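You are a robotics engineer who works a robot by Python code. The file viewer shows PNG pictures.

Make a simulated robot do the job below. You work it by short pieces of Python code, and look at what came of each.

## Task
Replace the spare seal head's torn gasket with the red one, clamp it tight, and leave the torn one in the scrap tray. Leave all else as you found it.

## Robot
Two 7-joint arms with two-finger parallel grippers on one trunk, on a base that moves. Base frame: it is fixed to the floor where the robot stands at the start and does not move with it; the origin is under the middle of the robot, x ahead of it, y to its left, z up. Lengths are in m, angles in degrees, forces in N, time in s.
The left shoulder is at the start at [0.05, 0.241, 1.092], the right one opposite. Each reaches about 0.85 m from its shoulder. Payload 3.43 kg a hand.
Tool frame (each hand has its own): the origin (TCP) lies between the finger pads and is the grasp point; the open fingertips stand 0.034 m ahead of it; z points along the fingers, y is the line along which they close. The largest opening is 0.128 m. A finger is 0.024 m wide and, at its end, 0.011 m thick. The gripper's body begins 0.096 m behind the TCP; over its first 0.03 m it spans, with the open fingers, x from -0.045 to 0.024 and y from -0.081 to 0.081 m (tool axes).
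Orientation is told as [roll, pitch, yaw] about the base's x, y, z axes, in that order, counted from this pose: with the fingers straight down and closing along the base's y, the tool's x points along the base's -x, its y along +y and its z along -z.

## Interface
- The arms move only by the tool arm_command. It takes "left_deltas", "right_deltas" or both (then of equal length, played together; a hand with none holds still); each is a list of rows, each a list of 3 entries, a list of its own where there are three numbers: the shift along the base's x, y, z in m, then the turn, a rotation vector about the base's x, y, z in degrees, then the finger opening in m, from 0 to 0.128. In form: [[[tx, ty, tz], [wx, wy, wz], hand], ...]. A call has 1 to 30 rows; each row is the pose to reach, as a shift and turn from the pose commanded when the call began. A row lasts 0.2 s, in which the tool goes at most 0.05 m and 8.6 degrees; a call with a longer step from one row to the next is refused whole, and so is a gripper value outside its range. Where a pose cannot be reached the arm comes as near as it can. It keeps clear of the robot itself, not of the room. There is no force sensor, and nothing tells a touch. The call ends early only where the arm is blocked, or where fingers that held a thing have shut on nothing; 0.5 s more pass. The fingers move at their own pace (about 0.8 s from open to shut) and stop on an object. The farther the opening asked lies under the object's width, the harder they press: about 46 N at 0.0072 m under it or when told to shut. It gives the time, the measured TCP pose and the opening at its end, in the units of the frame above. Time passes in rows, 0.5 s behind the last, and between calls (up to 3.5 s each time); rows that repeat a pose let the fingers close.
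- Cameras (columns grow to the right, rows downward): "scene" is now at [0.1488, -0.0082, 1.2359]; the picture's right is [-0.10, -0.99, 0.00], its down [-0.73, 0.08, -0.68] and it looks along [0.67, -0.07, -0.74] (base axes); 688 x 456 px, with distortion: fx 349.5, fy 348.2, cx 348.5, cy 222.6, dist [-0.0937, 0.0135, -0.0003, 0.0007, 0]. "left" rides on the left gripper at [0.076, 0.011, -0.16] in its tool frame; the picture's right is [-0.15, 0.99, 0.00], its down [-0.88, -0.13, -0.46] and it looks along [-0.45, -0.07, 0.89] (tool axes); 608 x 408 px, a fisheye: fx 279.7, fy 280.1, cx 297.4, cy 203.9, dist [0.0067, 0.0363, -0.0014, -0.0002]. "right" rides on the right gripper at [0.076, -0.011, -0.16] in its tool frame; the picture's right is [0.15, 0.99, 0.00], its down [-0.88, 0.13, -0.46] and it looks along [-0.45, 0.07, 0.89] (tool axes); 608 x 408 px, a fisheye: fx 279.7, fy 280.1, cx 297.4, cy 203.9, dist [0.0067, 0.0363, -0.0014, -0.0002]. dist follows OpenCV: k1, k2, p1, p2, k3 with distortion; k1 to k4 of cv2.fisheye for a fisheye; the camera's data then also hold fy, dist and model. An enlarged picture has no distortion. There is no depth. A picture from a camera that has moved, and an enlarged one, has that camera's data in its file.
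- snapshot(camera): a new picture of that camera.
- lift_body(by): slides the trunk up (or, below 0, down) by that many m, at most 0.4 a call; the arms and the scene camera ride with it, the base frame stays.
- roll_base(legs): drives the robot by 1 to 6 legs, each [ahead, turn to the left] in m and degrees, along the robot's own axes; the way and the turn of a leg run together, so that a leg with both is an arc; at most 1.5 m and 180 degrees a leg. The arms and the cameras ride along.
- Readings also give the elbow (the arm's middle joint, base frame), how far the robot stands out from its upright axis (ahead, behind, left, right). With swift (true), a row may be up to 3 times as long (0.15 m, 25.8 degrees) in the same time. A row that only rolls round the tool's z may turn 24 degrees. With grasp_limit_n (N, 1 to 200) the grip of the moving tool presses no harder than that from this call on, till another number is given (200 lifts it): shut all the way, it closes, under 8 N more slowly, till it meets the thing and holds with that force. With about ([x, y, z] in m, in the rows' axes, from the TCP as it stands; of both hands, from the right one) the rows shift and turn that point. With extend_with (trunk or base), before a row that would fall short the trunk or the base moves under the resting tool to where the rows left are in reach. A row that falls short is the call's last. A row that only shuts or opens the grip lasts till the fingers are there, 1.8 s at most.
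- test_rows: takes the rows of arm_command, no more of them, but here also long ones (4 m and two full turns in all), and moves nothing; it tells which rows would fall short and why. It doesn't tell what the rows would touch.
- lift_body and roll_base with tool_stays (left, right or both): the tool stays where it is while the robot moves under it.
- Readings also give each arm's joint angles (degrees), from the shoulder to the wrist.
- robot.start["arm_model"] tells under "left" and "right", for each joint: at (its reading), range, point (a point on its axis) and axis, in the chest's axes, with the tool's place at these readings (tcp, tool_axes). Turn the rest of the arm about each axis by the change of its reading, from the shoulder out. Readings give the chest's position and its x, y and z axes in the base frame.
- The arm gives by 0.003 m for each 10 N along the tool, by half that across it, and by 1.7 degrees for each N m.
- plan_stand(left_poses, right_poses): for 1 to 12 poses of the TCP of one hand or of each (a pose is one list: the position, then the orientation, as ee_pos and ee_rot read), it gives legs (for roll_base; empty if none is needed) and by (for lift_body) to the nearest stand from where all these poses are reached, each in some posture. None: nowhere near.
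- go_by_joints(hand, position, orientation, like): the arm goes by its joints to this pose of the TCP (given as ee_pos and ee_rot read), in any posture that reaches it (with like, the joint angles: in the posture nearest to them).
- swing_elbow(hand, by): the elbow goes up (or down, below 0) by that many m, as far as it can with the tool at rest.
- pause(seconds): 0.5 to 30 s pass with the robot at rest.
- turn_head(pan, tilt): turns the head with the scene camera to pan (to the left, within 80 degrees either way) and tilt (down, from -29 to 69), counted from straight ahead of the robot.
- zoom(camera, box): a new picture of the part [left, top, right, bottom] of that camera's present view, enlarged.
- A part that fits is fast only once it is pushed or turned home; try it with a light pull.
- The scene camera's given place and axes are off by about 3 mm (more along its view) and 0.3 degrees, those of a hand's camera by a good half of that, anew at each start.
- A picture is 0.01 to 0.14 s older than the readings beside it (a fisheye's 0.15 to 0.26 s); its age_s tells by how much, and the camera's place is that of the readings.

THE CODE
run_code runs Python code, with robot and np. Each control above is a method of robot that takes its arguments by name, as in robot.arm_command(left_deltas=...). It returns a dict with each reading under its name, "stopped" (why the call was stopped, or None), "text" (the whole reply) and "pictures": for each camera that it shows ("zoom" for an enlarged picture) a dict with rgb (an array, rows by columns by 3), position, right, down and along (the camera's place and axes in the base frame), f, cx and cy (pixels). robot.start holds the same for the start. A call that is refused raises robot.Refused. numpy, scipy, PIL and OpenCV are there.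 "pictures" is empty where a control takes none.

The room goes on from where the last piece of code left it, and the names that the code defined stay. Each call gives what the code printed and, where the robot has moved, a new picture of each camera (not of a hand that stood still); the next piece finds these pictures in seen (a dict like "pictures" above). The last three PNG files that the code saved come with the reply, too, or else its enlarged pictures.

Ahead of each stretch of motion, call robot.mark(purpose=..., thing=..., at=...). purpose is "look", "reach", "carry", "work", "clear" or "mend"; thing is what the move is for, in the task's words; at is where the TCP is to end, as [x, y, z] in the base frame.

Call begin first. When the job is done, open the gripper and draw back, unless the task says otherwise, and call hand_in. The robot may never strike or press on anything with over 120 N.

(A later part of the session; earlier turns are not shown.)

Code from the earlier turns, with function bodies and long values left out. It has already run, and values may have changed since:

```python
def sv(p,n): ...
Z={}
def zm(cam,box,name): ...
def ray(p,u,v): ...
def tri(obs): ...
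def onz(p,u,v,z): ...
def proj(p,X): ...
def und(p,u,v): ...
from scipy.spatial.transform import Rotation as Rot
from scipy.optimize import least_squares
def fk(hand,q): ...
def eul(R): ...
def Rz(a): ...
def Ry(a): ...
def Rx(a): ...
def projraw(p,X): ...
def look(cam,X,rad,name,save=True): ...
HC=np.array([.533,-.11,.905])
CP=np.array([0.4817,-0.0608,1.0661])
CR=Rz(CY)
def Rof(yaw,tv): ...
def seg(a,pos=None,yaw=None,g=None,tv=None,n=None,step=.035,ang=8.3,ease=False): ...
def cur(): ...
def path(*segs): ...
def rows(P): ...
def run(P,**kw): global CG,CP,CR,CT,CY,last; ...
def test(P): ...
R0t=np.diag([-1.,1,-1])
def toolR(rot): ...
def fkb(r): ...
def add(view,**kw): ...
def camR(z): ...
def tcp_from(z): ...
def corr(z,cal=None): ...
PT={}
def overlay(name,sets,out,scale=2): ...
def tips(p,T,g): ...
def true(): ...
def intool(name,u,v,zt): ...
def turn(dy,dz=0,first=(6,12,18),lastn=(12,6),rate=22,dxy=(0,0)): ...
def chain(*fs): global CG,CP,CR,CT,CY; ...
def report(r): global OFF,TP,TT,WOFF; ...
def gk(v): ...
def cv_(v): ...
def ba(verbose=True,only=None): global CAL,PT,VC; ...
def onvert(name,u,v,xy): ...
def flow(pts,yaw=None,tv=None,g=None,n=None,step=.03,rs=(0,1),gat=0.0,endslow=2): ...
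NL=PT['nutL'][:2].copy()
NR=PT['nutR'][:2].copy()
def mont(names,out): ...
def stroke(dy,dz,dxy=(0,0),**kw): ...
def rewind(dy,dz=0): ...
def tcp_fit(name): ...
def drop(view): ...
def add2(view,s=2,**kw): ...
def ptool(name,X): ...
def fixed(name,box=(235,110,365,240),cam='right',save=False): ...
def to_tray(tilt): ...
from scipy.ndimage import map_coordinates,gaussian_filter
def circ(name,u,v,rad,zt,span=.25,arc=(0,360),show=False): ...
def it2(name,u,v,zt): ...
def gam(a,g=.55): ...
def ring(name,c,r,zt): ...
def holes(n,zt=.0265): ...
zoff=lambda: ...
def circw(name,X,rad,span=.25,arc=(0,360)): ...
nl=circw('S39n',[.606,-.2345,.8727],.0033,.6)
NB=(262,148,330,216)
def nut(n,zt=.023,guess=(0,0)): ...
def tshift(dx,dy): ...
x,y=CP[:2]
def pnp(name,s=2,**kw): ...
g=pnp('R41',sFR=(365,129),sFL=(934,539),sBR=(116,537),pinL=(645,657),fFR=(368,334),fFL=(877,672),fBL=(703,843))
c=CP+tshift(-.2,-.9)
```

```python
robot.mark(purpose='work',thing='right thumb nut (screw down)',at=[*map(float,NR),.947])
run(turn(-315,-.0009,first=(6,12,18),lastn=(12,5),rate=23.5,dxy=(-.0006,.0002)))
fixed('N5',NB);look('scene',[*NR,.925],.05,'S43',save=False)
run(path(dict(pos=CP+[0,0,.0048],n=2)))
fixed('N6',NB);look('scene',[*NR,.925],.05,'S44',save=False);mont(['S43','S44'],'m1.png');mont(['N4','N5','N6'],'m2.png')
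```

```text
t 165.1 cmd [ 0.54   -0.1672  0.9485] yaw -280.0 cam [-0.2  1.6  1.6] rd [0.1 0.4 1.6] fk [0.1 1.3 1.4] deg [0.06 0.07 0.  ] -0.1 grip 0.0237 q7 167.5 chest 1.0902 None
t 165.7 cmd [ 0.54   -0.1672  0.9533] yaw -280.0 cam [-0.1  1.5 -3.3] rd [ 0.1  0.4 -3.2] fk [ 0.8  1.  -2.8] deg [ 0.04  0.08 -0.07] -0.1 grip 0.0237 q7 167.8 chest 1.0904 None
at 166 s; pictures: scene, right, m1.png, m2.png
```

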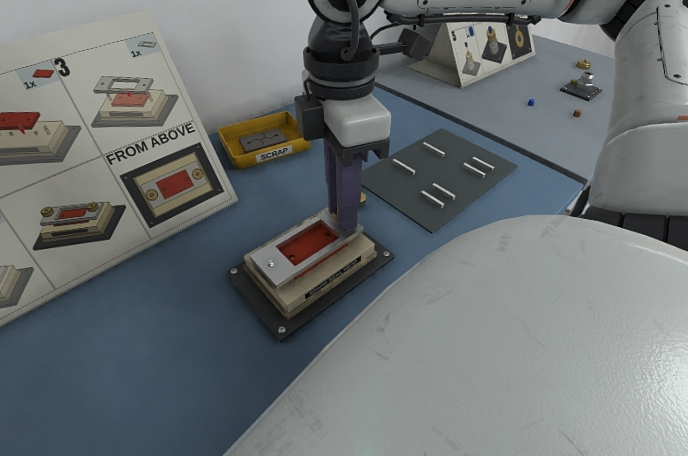

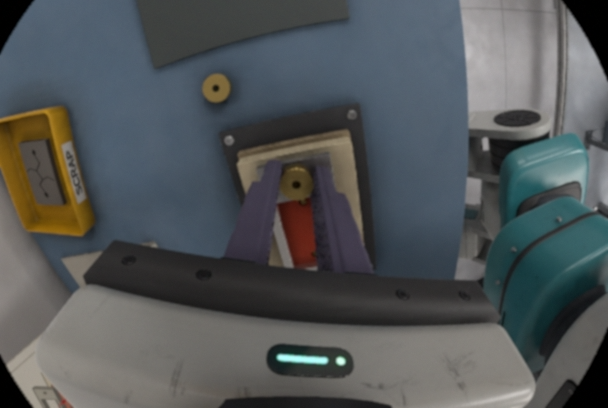

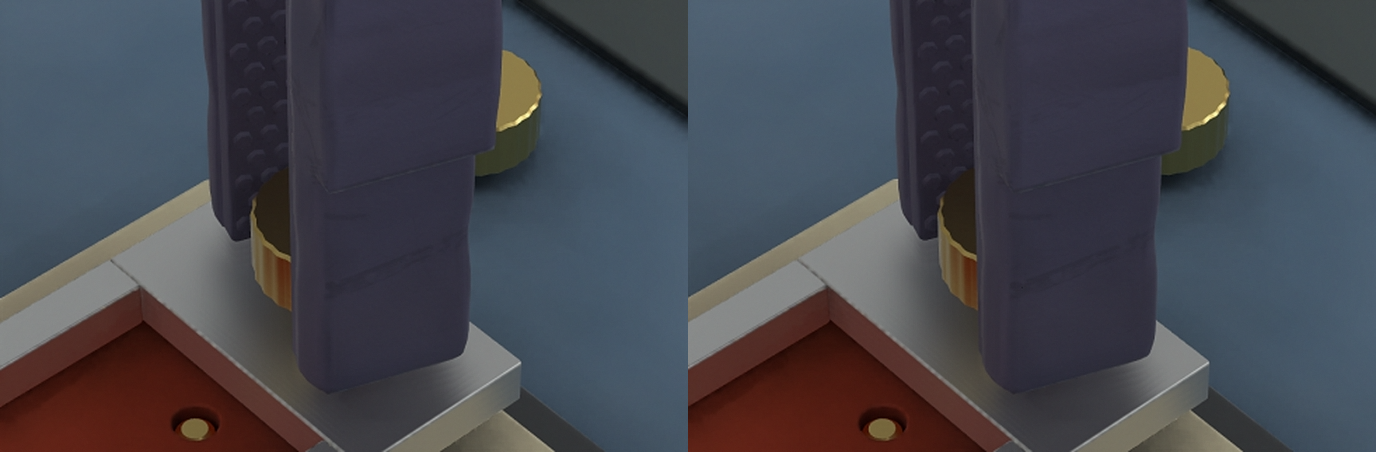

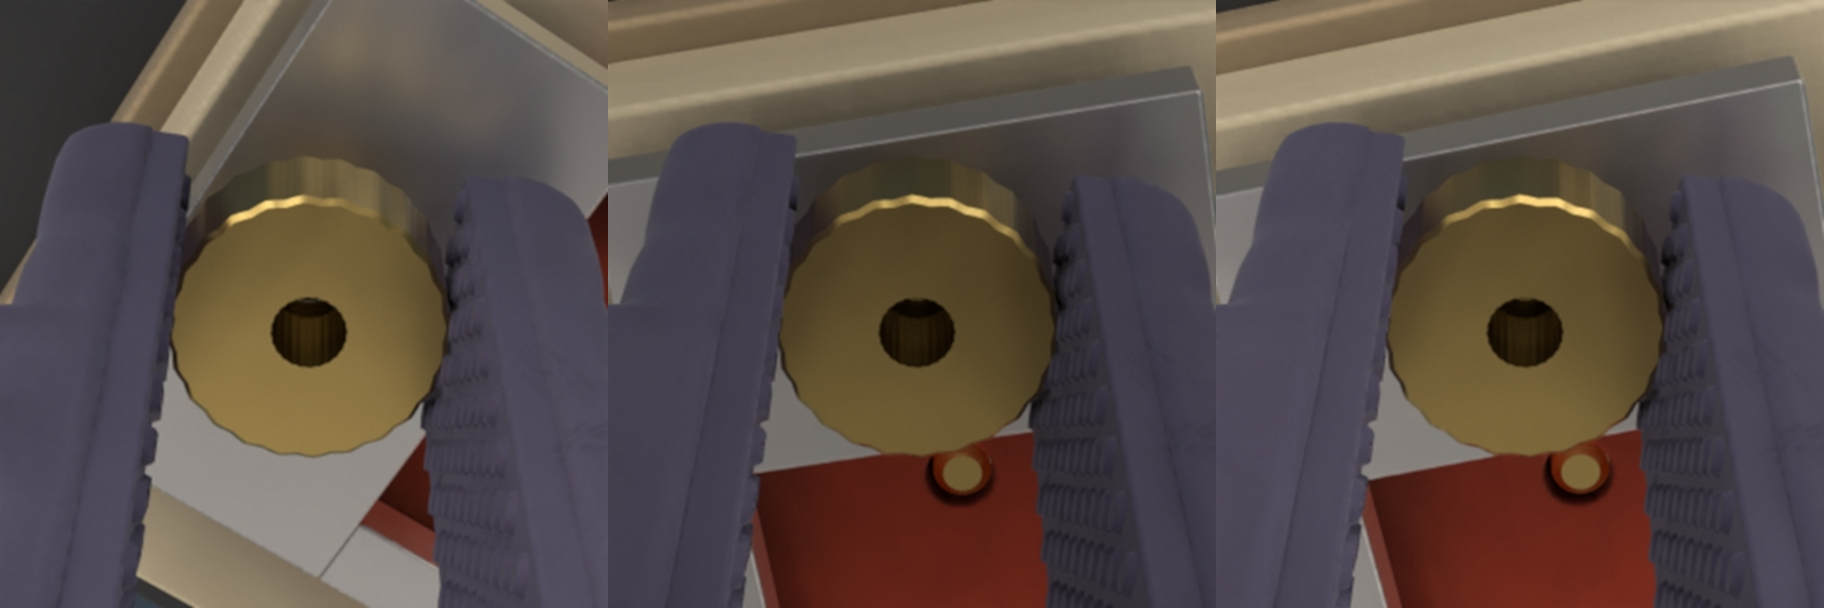

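```python
run(chain(lambda:path(dict(pos=CP-[0,0,.0025],n=1),dict(g=.036,n=1)),lambda:turn(320,.0005,first=(12,),lastn=(12,),rate=23.5)))
stroke(-315,-.0009)
rewind(315);stroke(-315,-.0009)
fixed('N7',NB);look('scene',[*NR,.925],.05,'S45',save=False);mont(['S4','S45'],'m1.png');look('right',[*NR,.926],.04,'R45',save=False);mont(['R5','R45'],'m2.png')
def nuth(n,xy,z0,arc):
    out=[]
    for zz in (z0-.001,z0+.001):
        c,_=circw(n,[*xy,zz],.0120,.15,arc=arc);out.append(c)
    return out
```

```text
t 169.8 cmd [ 0.54   -0.1672  0.9513] yaw 40.0 cam [-0.1  2.2 -0.4] rd [ 1.8  0.6 -0.2] fk [ 0.2  1.4 -0.1] deg [0.26 0.15 0.04] -0.0 grip 0.0357 q7 -150.7 chest 1.0905 None
t 174.0 cmd [ 0.54   -0.1672  0.9504] yaw -275.0 cam [-0.1  2.1  0.3] rd [-0.3  2.5  0.4] fk [-0.3  1.9 -0.4] deg [ 0.06  0.08 -0.39] -0.3 grip 0.0234 q7 163.3 chest 1.0905 None
t 177.8 cmd [ 0.54   -0.1672  0.9504] yaw 40.0 cam [ 0.3  2.  -1.9] rd [ 0.6  1.5 -0.2] fk [-0.4  2.  -1.2] deg [0.35 0.2  0.18] 0.1 grip 0.0361 q7 -150.7 chest 1.0907 None
t 182.0 cmd [ 0.54   -0.1672  0.9495] yaw -275.0 cam [ 0.2  1.6 -0.3] rd [ 1.7  1.1 -0.9] fk [-0.4  1.7 -1.3] deg [ 0.04  0.15 -0.3 ] -0.4 grip 0.0237 q7 163.0 chest 1.0909 None
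at 182 s; pictures: scene, right, m1.png, m2.png
```

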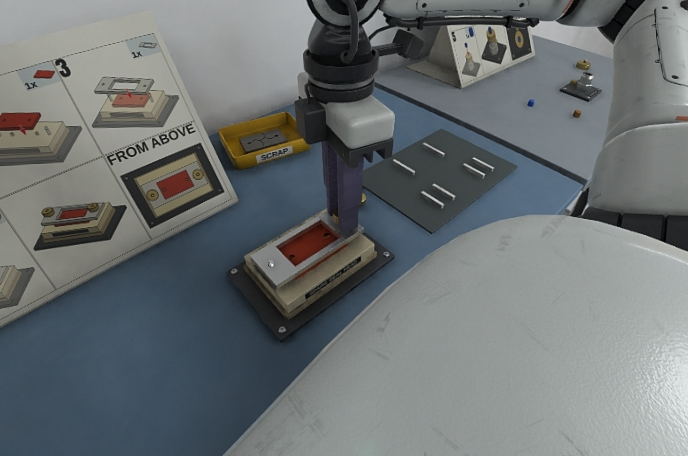

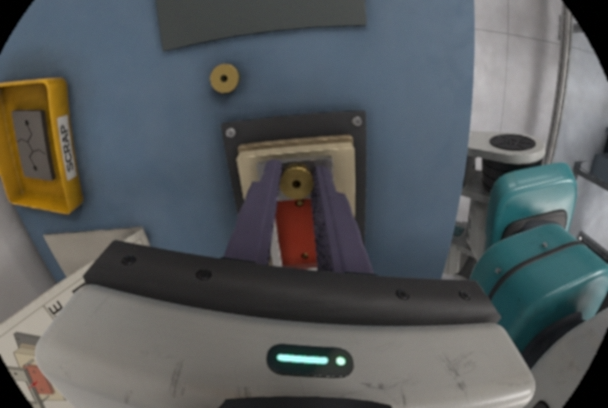

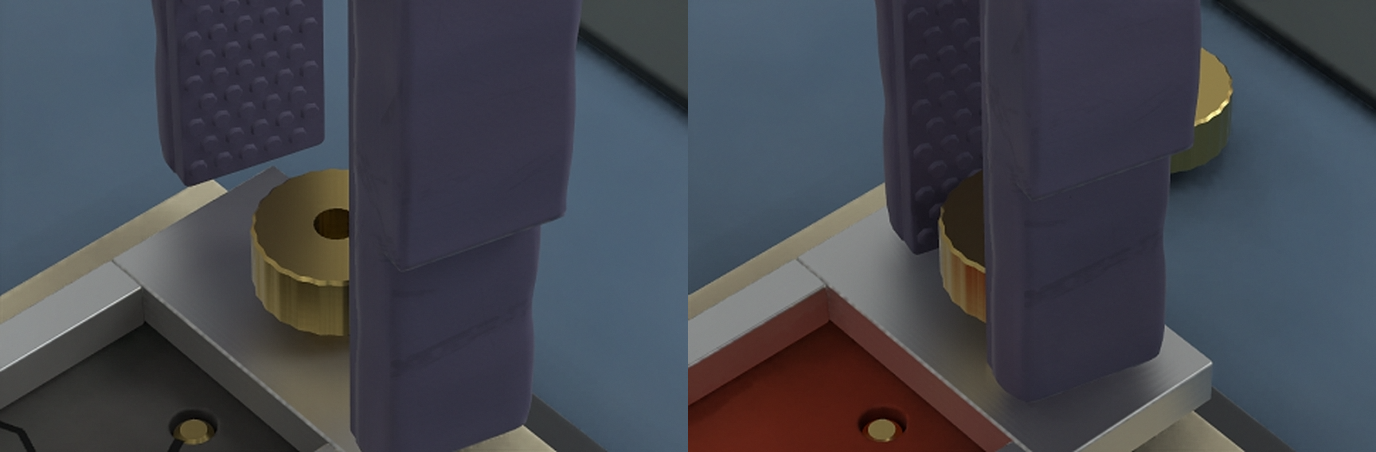

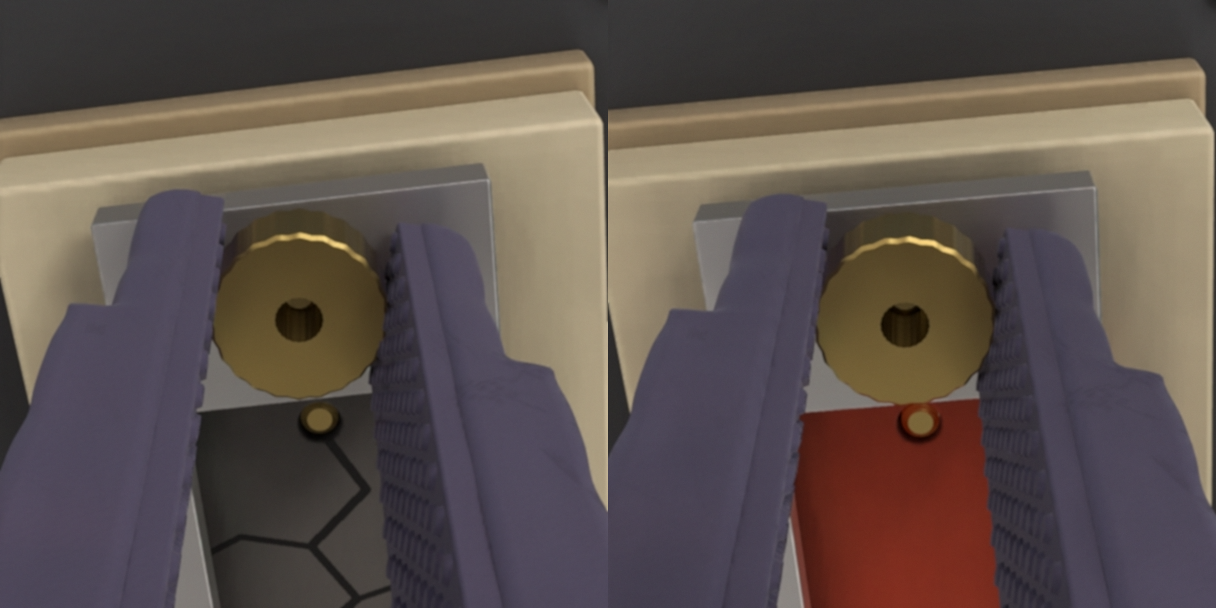

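```python
rewind(315);stroke(-315,-.0009)
fixed('N8',NB);look('scene',[*NR,.925],.05,'S46',save=False);look('right',[*NR,.926],.04,'R46',save=False);mont(['R46','S46'],'m1.png')
```

```text
t 186.1 cmd [ 0.54   -0.1672  0.9495] yaw 40.0 cam [-0.4  3.2 -1.9] rd [ 1.9  1.6 -1.2] fk [ 0.2  2.  -1.4] deg [0.2  0.27 0.17] 0.2 grip 0.0356 q7 -150.6 chest 1.0905 None
t 190.3 cmd [ 0.54   -0.1672  0.9486] yaw -275.0 cam [-0.4  1.5 -2.6] rd [ 0.1  0.4 -1. ] fk [-0.   1.9 -1.2] deg [ 0.26  0.15 -0.15] -0.1 grip 0.0235 q7 163.1 chest 1.0914 None
at 190 s; pictures: scene, m1.png
```

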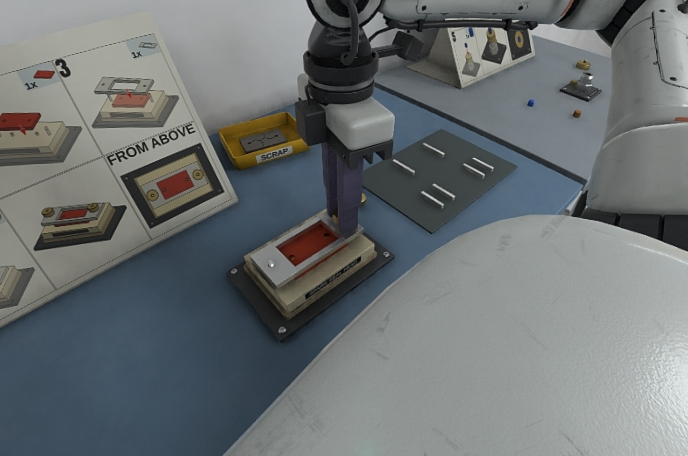

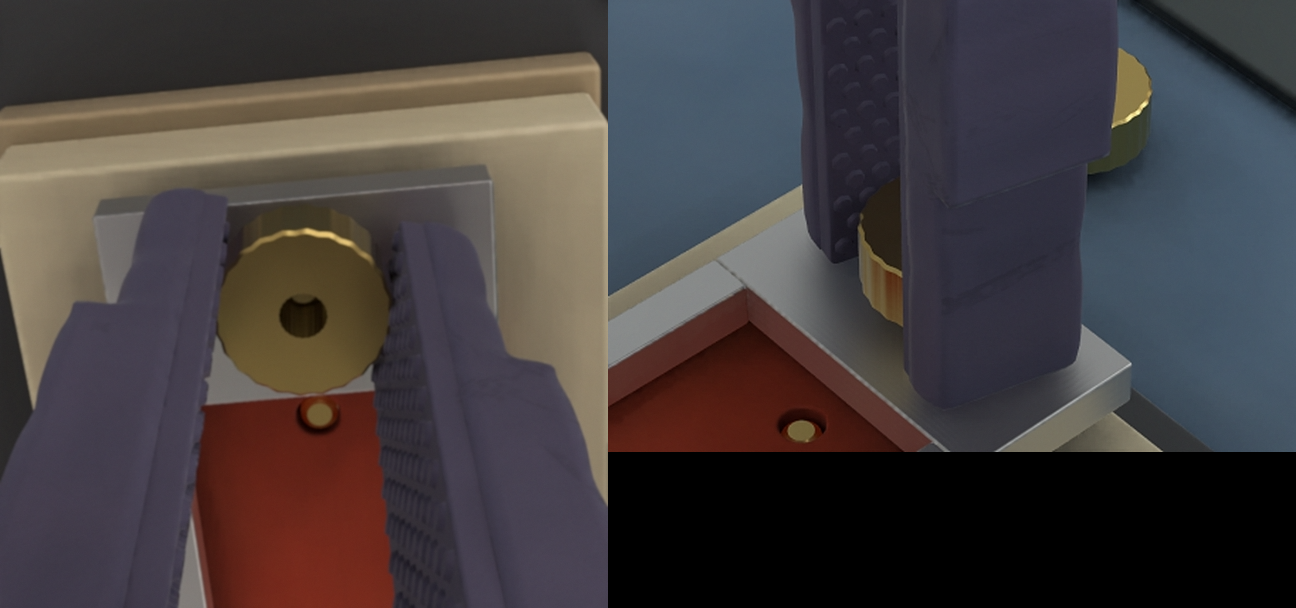

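```python
robot.mark(purpose='clear',thing='right thumb nut',at=[*map(float,NR),.97])
run(path(dict(g=.04,n=1)))
c=nl[0][:2]/1000+[-.0003,-.0018];x,y=CP[:2]
robot.mark(purpose='reach',thing='left thumb nut',at=[*map(float,c),.896])
run(flow([[x,y,.968],[x+.015,y-.016,.977],[c[0]-.006,c[1]+.006,.955],[*c,.925],[*c,.897]],yaw=-120,rs=(.06,.97),endslow=3))
fixed('N9',NB);n9=nut('N9');print(n9);look('scene',HC,.1,'S47h',save=False);mont(['N9','S47h'],'m1.png')
look('scene',[*NR,.925],.05,'S47',save=False)
def height(n,xy,z0=.925):
    c,q=circw(n,[*xy,z0],.0033,.6);u,v=proj(corr(n),np.array([*c[:2]/1000,z0]));o,d=ray(corr(n),u,v);t=(np.array(xy)-o[:2])@d[:2]/(d[:2]@d[:2]);return np.round((o+t*d)*1000,2),c[2],q
for n in ('S1','S47','S47h'): print(n,height(n,NR),height(n,PT['pinR'][:2],.9013))
```

```text
t 190.9 cmd [ 0.54   -0.1672  0.9486] yaw -275.0 cam [-0.5  1.  -2.6] rd [-0.1 -0.1 -0.9] fk [-0.2  1.3 -1.3] deg [ 0.26  0.14 -0.17] -0.3 grip 0.0399 q7 163.1 chest 1.0914 None
t 195.4 cmd [ 0.6053 -0.2355  0.897 ] yaw -120.0 cam [-0.3  1.3 -1. ] rd [-0.5  0.7 -0.5] fk [ 0.1  1.  -0.8] deg [ 0.26 -0.15  0.14] 0.2 grip 0.0399 q7 -9.3 chest 1.0911 None
(array([-0.28,  0.42,  3.31]), 0.0)
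S1 (array([ 539.48, -165.75,  924.81]), np.float64(3.23), 0.04) (array([ 534.69, -138.25,  900.68]), np.float64(2.08), 0.09)
S47 (array([ 539.44, -165.82,  925.24]), np.float64(3.3), 0.03) (array([ 534.67, -138.3 ,  900.65]), np.float64(2.03), 0.02)
S47h (array([ 539.48, -165.75,  925.3 ]), np.float64(3.26), 0.03) (array([ 534.71, -138.22,  900.79]), np.float64(2.04), 0.04)
at 195 s; pictures: scene, right, m1.png
```

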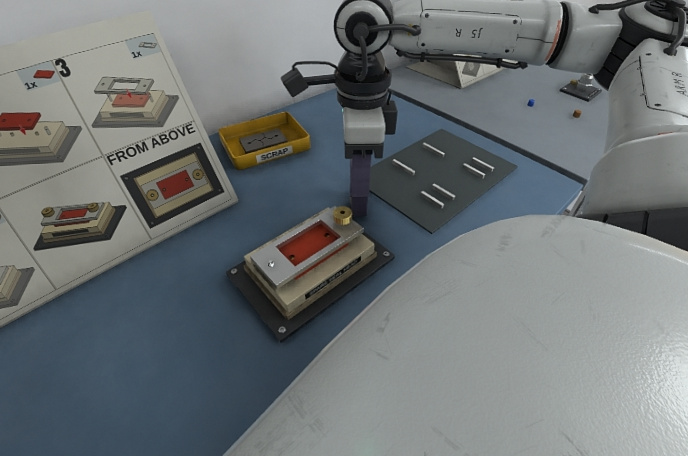

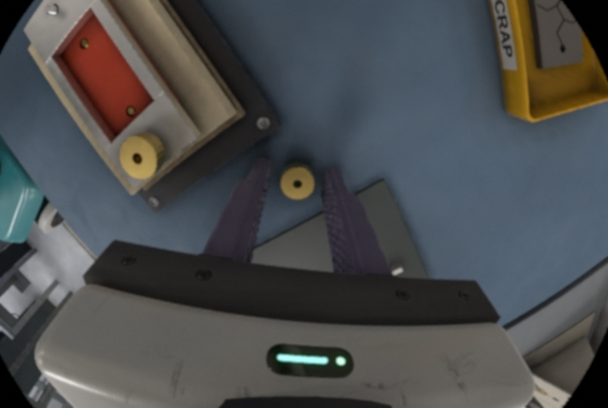

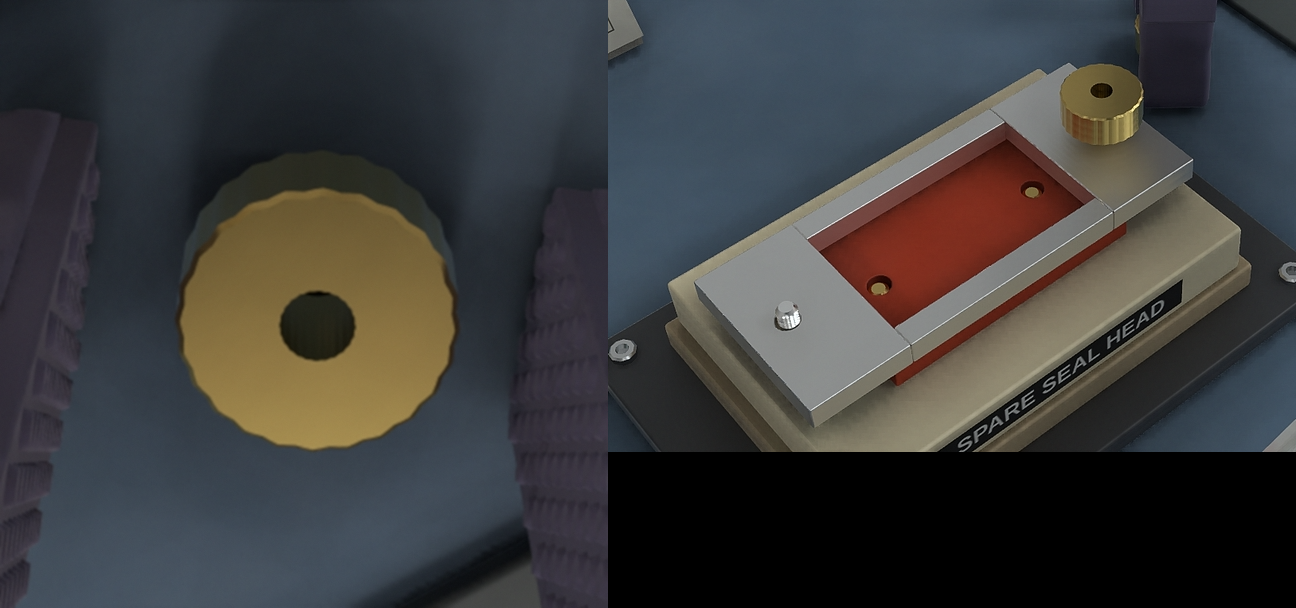

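```python
run(path(dict(pos=CP+tshift(0,.6),g=.033,n=1),dict(g=0,n=1)))
fixed('N10',NB);print(nut('N10'))
robot.mark(purpose='carry',thing='left thumb nut (onto its stud)',at=[*map(float,NL),.952])
x,y=CP[:2];c=np.array([.5205,-.0572])
run(flow([[x,y,.925],[x-.002,y+.006,.958],[.58,-.18,.985],[c[0]+.01,c[1]-.025,.982],[*c,.969],[*c,.9572]],yaw=50,rs=(.05,.94),endslow=3))
fixed('N11',NB);print(nut('N11'))
look('right',[.525,-.085,.905],.11,'R48',save=False);look('scene',[*NL,.925],.05,'S48',save=False);overlay('R48',[],'a.png');mont(['S17','S48'],'m1.png')
```

```text
t 196.6 cmd [ 0.6058 -0.2358  0.897 ] yaw -120.0 cam [0.7 0.7 0. ] rd [-0.3  0.3 -1.2] fk [ 0.1  0.9 -0.6] deg [ 0.18 -0.13  0.16] 0.1 grip 0.0231 q7 -9.4 chest 1.0911 None
(array([-0.23, -0.31,  3.3 ]), 0.02)
t 201.5 cmd [ 0.5205 -0.0572  0.9572] yaw 50.0 cam [-0.9  1.1 -1.3] rd [ 0.1  0.9 -1. ] fk [-0.3  0.9 -1.1] deg [0.21 0.18 0.1 ] 0.1 grip 0.0231 q7 -144.6 chest 1.091 None
(array([-0.24, -0.3 ,  3.32]), 0.02)
at 202 s; pictures: scene, right, a.png, m1.png
```

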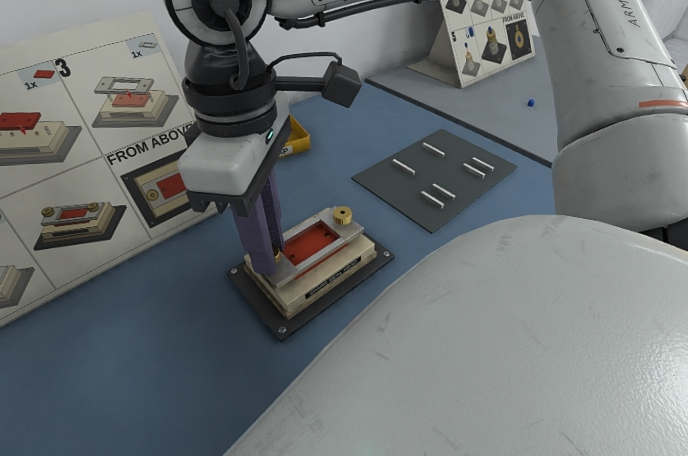

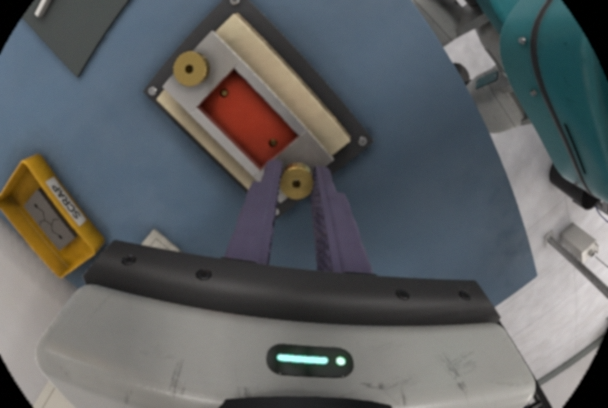

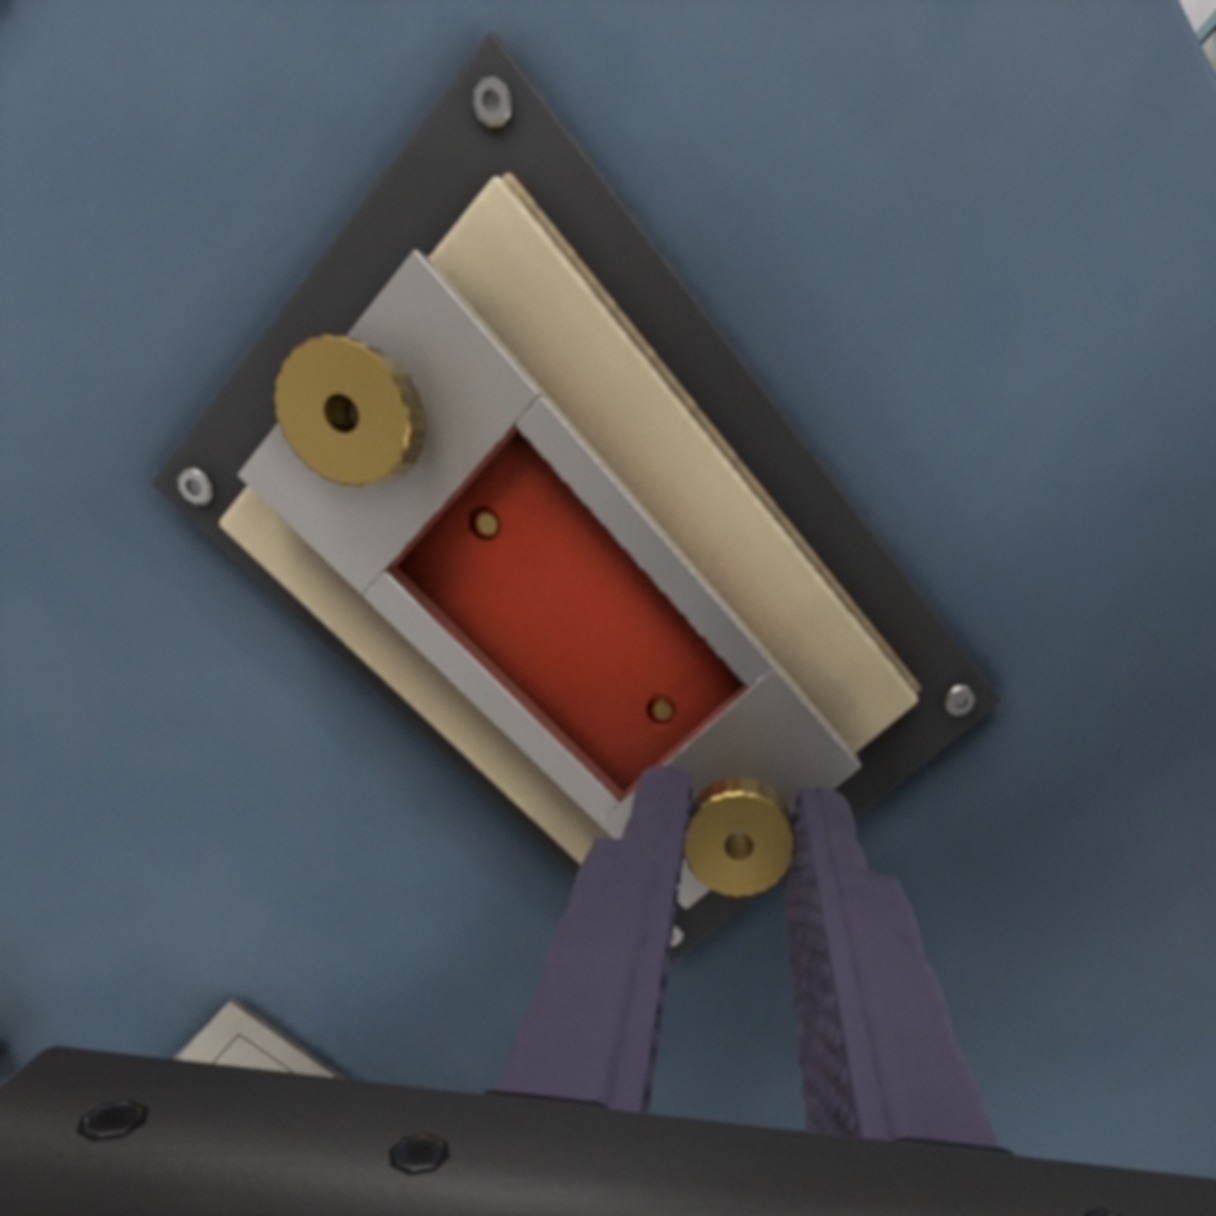

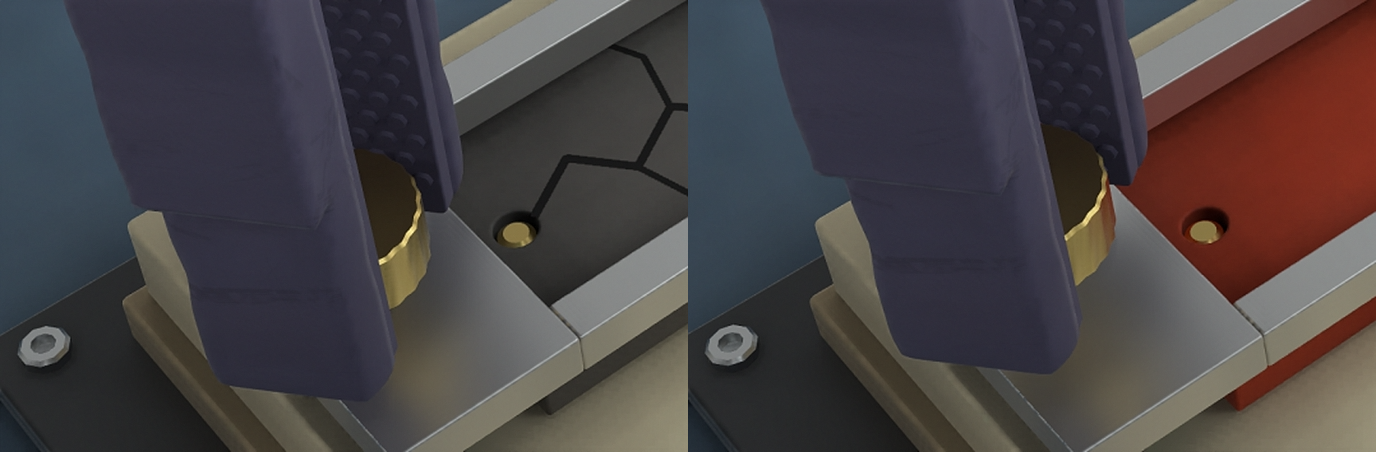

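```python
g=pnp('R48',sFR=(492,100),sFL=(959,699),sBR=(195,486),pinL=(661,709),pinR=(486,523))
a=(g(PT['studL'])+g(PT['nutL']))/2;b=nut('N11',.0228)[0];print(g(PT['studL']),g(PT['nutL']),b)
d=a[:2]-b[:2];print(d);assert np.linalg.norm(d)<1.6
c=CP+tshift(*d)
run(path(dict(pos=c-[0,0,.001],n=1),dict(pos=c-[0,0,.0068],n=4)))
fixed('N12',NB);print(nut('N12'));look('scene',[*NL,.925],.05,'S49',save=False);look('right',[*NL,.929],.04,'R49',save=False);mont(['S17','S49'],'m1.png');mont(['R17','R49'],'m2.png')
```

```text
res [-0.5  0.4  0.4  0.5 -0.3 -0.4  0.3 -0.   0.2 -0.4] corr [ 0.09 -0.66 -2.86 -0.02  0.07  0.01]
[ 0.08 -1.31 43.51] [-0.22 -0.68 34.1 ] [-0.15 -0.31  3.31]
[ 0.08  -0.685]
t 202.7 cmd [ 0.521  -0.0577  0.9504] yaw 50.0 cam [-0.9  2.3  2.5] rd [0.5 1.7 2.2] fk [0.1 1.6 3.3] deg [0.35 0.22 0.08] 0.0 grip 0.0231 q7 -144.6 chest 1.0923 None
(array([-0.23, -0.28,  3.29]), 0.02)
at 203 s; pictures: scene, right, m1.png, m2.png
```

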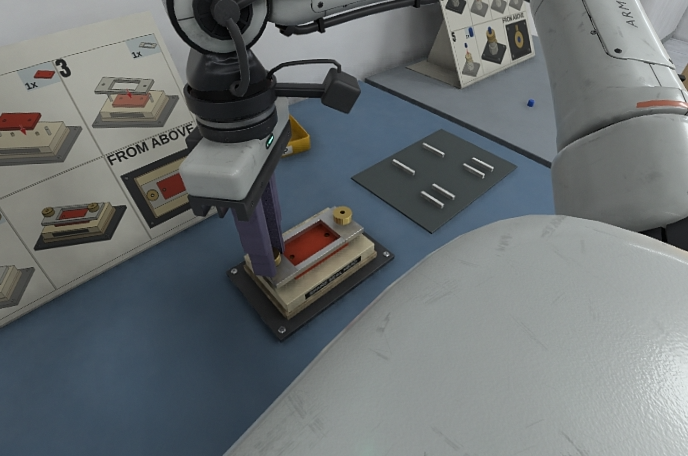

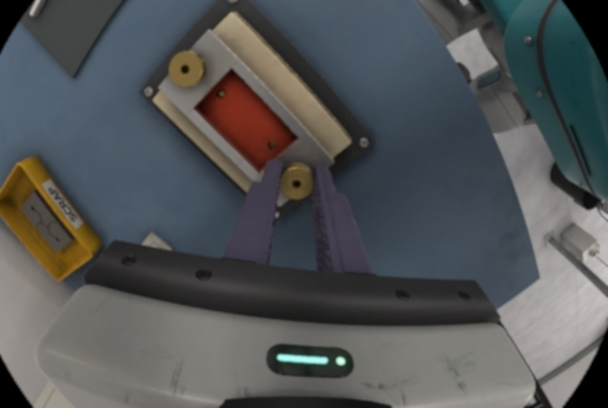

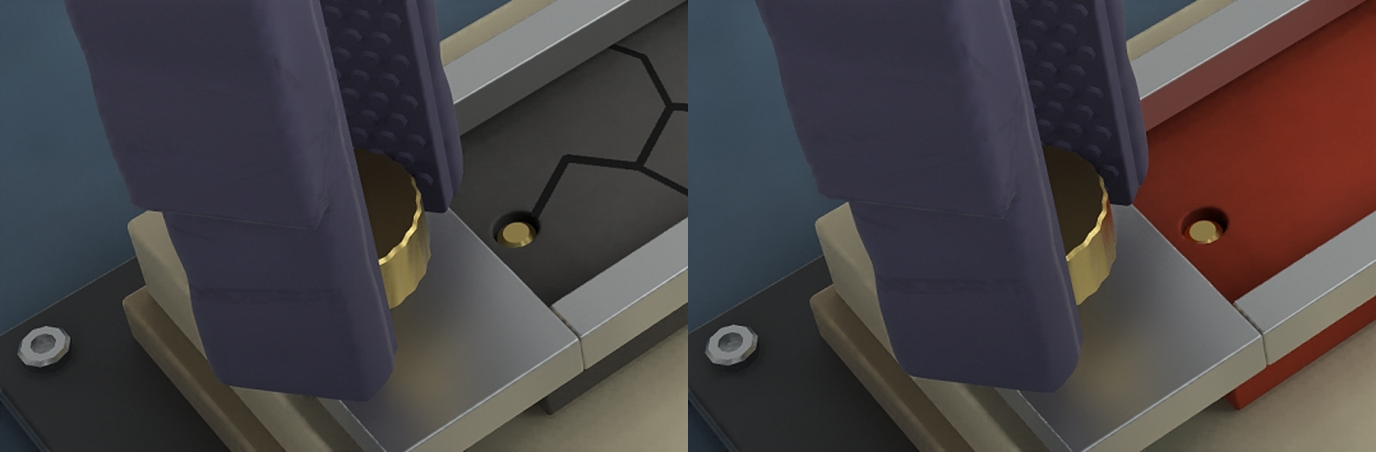

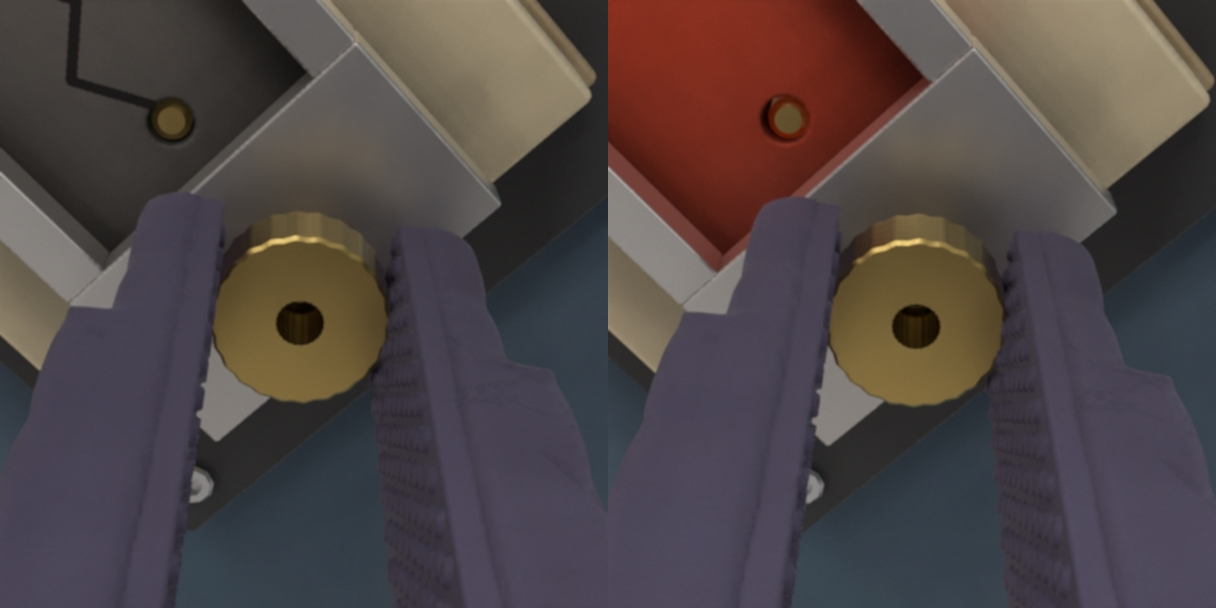

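```python
robot.mark(purpose='work',thing='left thumb nut (screw down and tighten)',at=[*map(float,NL),.947])
run(turn(-315,-.0003,first=(6,12,18),lastn=(12,5),rate=23.5,dxy=(-.0004,.0006)))
run(path(dict(pos=CP+[0,0,.0052],n=2)))
print(zoff())
if zoff()<-.0022:
    run(chain(lambda:path(dict(pos=CP-[0,0,.0025],n=1),dict(g=.036,n=1)),lambda:turn(315,-.001,first=(12,),lastn=(12,),rate=23.5)))
    stroke(-315,-.0009)
    for i in range(2): rewind(315);stroke(-315,-.0009)
fixed('N13',NB);look('scene',[*NL,.925],.05,'S50',save=False);mont(['N13','S50','S16'],'m1.png')
```

```text
t 206.5 cmd [ 0.5206 -0.0571  0.9501] yaw -265.0 cam [-1.   2.2  0.6] rd [0.6 0.8 0.8] fk [0.2 1.  2.1] deg [0.07 0.2  0.18] 0.3 grip 0.0231 q7 160.0 chest 1.0923 None
t 207.2 cmd [ 0.5206 -0.0571  0.9553] yaw -265.0 cam [-1.   2.1 -4.6] rd [ 0.6  0.8 -4.3] fk [ 0.7  2.4 -2.1] deg [0.08 0.26 0.11] 0.2 grip 0.0231 q7 160.1 chest 1.0924 None
-0.003669487822182275
t 211.5 cmd [ 0.5206 -0.0571  0.9518] yaw 50.0 cam [-2.1  2.1 -1.8] rd [-0.7  0.3 -0.4] fk [0.  2.1 0.6] deg [-0.04 -0.01 -0.11] -0.1 grip 0.0364 q7 -144.5 chest 1.0921 None
t 215.7 cmd [ 0.5206 -0.0571  0.9509] yaw -265.0 cam [-0.3  1.7 -0.1] rd [-0.5  0.  -1.3] fk [0.6 1.9 0.8] deg [-0.06 -0.02 -0.06] -0.1 grip 0.0237 q7 161.6 chest 1.0924 None
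t 219.8 cmd [ 0.5206 -0.0571  0.9509] yaw 50.0 cam [-1.9  1.4 -3. ] rd [-0.7  1.4 -2.7] fk [-0.3  2.1 -0.2] deg [0.28 0.27 0.22] 0.3 grip 0.0359 q7 -144.7 chest 1.0923 None
t 224.0 cmd [ 0.5206 -0.0571  0.95  ] yaw -265.0 cam [-0.1  1.5 -1.4] rd [-0.2  1.9 -0.7] fk [ 0.7  1.7 -0.1] deg [ 0.1   0.23 -0.13] 0.0 grip 0.0231 q7 160.7 chest 1.092 None
t 227.9 cmd [ 0.5206 -0.0571  0.95  ] yaw 50.0 cam [ 0.1  1.8 -2. ] rd [ 0.   2.  -0.2] fk [1.  1.9 0.6] deg [ 0.09 -0.07  0.21] 0.3 grip 0.0361 q7 -144.8 chest 1.0924 None
t 232.1 cmd [ 0.5206 -0.0571  0.9491] yaw -265.0 cam [-0.   1.5  0. ] rd [-0.2  2.2 -0.1] fk [0.3 1.8 0.2] deg [ 0.19  0.18 -0.04] 0.1 grip 0.0237 q7 159.8 chest 1.0929 None
at 232 s; pictures: scene, right, m1.png
```

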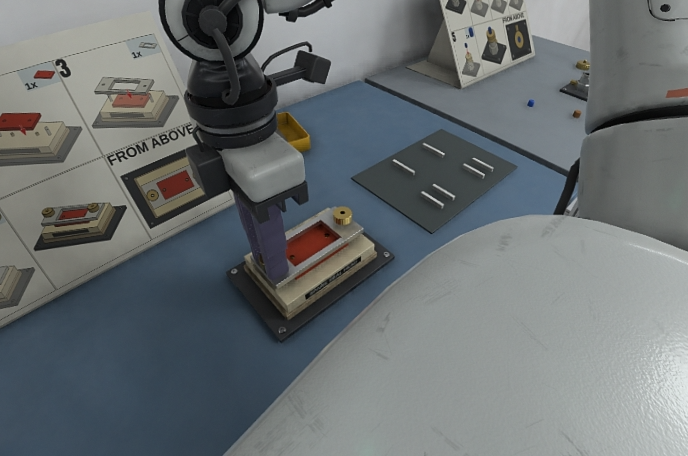

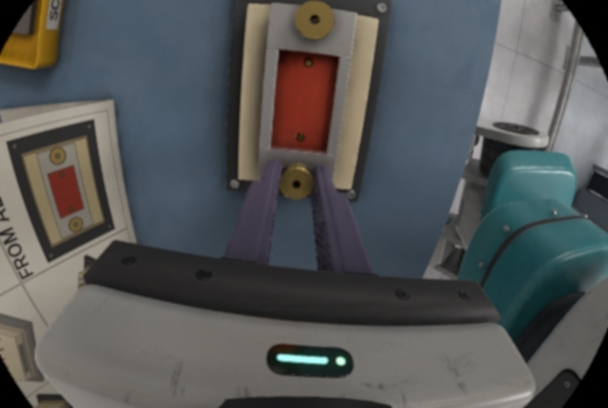

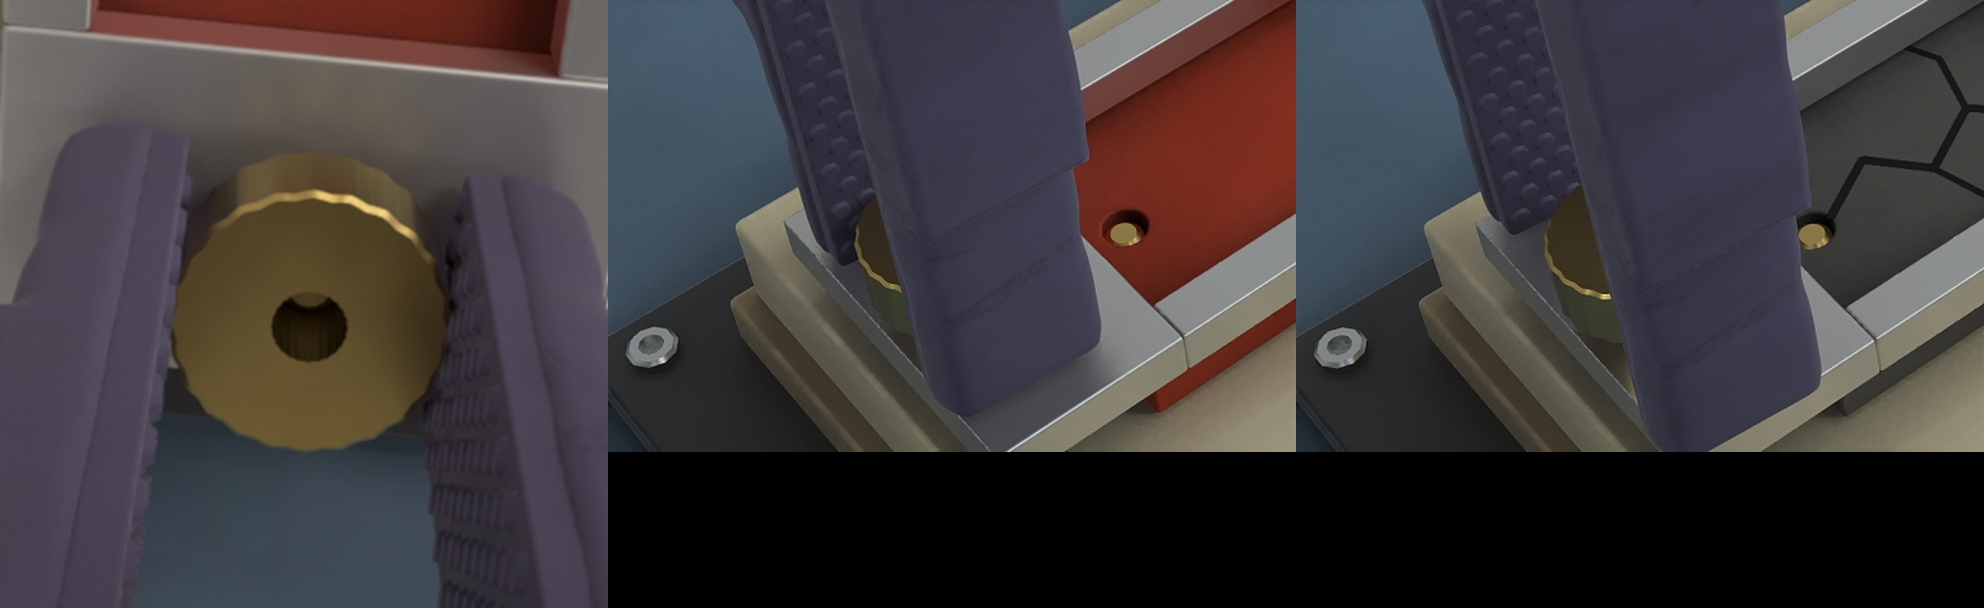

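```python
def knurl(n,zt=.023):
    c=nut(n,zt)[0][:2]/1000;z=Z[n];p,T=tcp_from(z);cam=corr(z);im=gaussian_filter(z['rgb'].astype(float),(1,1,0))
    ch=(im[...,0]-im[...,2])/(im.sum(2)+1)
    an=np.radians(np.arange(120,240,.5));rr=np.linspace(.0108,.0135,55);R=[]
    for a in an:
        q=proj(cam,np.c_[c[0]+rr*np.cos(a),c[1]+rr*np.sin(a),np.full(55,zt)]@T.T+p);s=map_coordinates(ch,[q[:,1],q[:,0]],order=1)
        s=np.clip((s-s[-8:].mean())/(s[:8].mean()-s[-8:].mean()),0,1);R.append(10.8+s.sum()*.05)
    R=np.array(R);R-=np.polyval(np.polyfit(an,R,3),an);F=(R*np.exp(24j*an)).mean()
    return round(float(np.degrees(np.angle(F))/24),2),round(float(abs(F)),3)
for n in ('N2','N3','N4','N5','N6','N10','N11','N12'): print(n,knurl(n))
rewind(315)
run(path(dict(g=0,n=1)));fixed('T0',NB);print(knurl('T0'))
run(turn(-110,-.0003,first=(12,),lastn=(12,5)));fixed('T1',NB);print(knurl('T1'))
look('scene',[*NL,.925],.05,'S51',save=False);mont(['T0','T1','S51'],'m1.png')
```

```text
N2 (4.93, 0.056)
N3 (4.58, 0.016)
N4 (4.69, 0.057)
N5 (-4.2, 0.021)
N6 (7.34, 0.047)
N10 (-5.91, 0.056)
N11 (-6.19, 0.056)
N12 (-5.96, 0.057)
t 236.2 cmd [ 0.5206 -0.0571  0.9491] yaw 50.0 cam [ 0.3  2.3 -1.3] rd [ 0.8  1.9 -0.5] fk [1.3 2.8 1.2] deg [-0.13  0.15  0.36] 0.3 grip 0.0355 q7 -144.4 chest 1.0923 None
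t 236.9 cmd [ 0.5206 -0.0571  0.9491] yaw 50.0 cam [-0.   1.9 -0.9] rd [ 0.8  2.  -0.6] fk [1.2 2.8 0.8] deg [-0.14  0.32 -0.26] -0.1 grip 0.0231 q7 -143.9 chest 1.0922 None
(-6.7, 0.052)
t 238.6 cmd [ 0.5206 -0.0571  0.9488] yaw -60.0 cam [-0.6  0.8 -0.8] rd [ 0.   0.3 -0.7] fk [0.8 1.  1. ] deg [ 0.25  0.01 -0.04] 0.0 grip 0.0231 q7 -37.8 chest 1.0926 None
(-4.99, 0.028)
at 239 s; pictures: scene, right, m1.png
```

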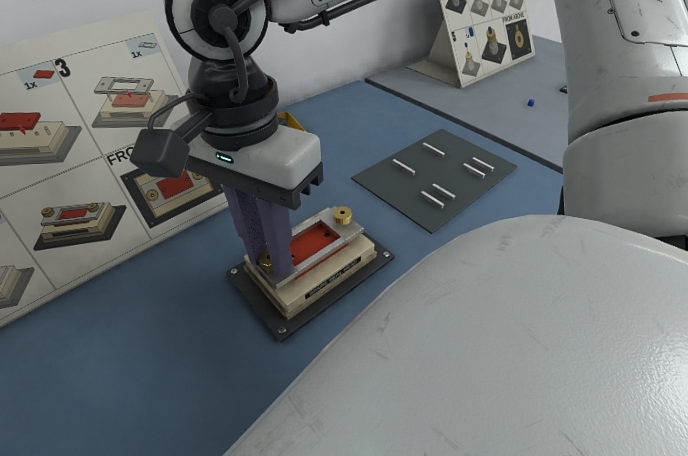

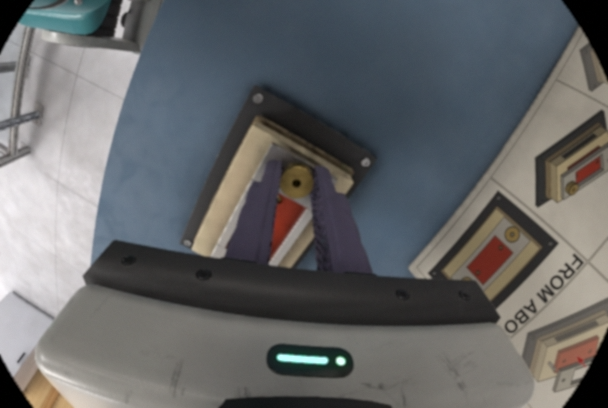

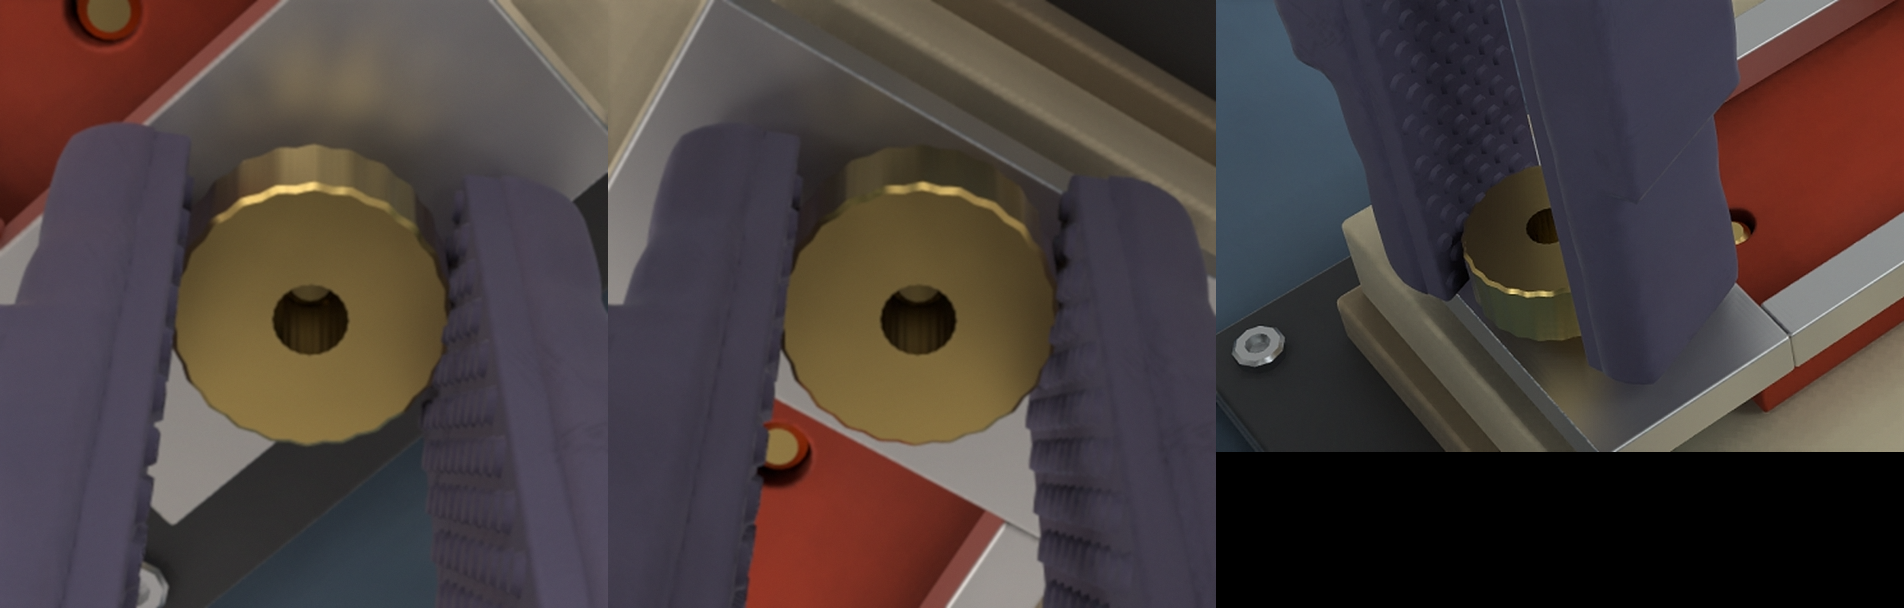

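```python
def knurl(n,zt=.023):
    c=nut(n,zt)[0][:2]/1000;z=Z[n];p,T=tcp_from(z);cam=corr(z);ch=gaussian_filter(z['rgb'][...,:2].astype(float).sum(2),.7)
    an=np.radians(np.arange(-42,34,.5));rr=np.linspace(.0110,.0126,33);R=[]
    for a in an:
        q=proj(cam,np.c_[c[0]+rr*np.cos(a),c[1]+rr*np.sin(a),np.full(33,zt)]@T.T+p);s=map_coordinates(ch,[q[:,1],q[:,0]],order=1)
        w=np.clip(s-(s.max()+max(s[0],s[-1]))/2,1e-6,None);R.append((w*rr).sum()/w.sum()*1000)
    R=np.array(R);R-=np.polyval(np.polyfit(an,R,2),an);F=(R*np.exp(24j*an)).mean()
    return round(float(np.degrees(np.angle(F))/24),2),round(float(abs(F)),3)
print([knurl(n) for n in ('N4','N5','N6','T0','T1')])
run(turn(-50,-.0001,first=(8,),lastn=(8,4),rate=15));fixed('T2',NB);print(knurl('T2'))
look('scene',[*NL,.925],.05,'S52',save=False);mont(['T1','T2','S52'],'m1.png')
```

```text
[(3.56, 0.09), (4.54, 0.056), (4.51, 0.055), (-6.74, 0.058), (-6.48, 0.053)]
t 240.1 cmd [ 0.5206 -0.0571  0.9487] yaw -110.0 cam [-0.7  1.7 -0.9] rd [-0.6  0.1 -0. ] fk [-0.5  0.3 -1.8] deg [ 0.09 -0.31 -0.02] -0.1 grip 0.0231 q7 10.1 chest 1.0908 None
(-6.76, 0.061)
at 240 s; pictures: scene, right, m1.png
```

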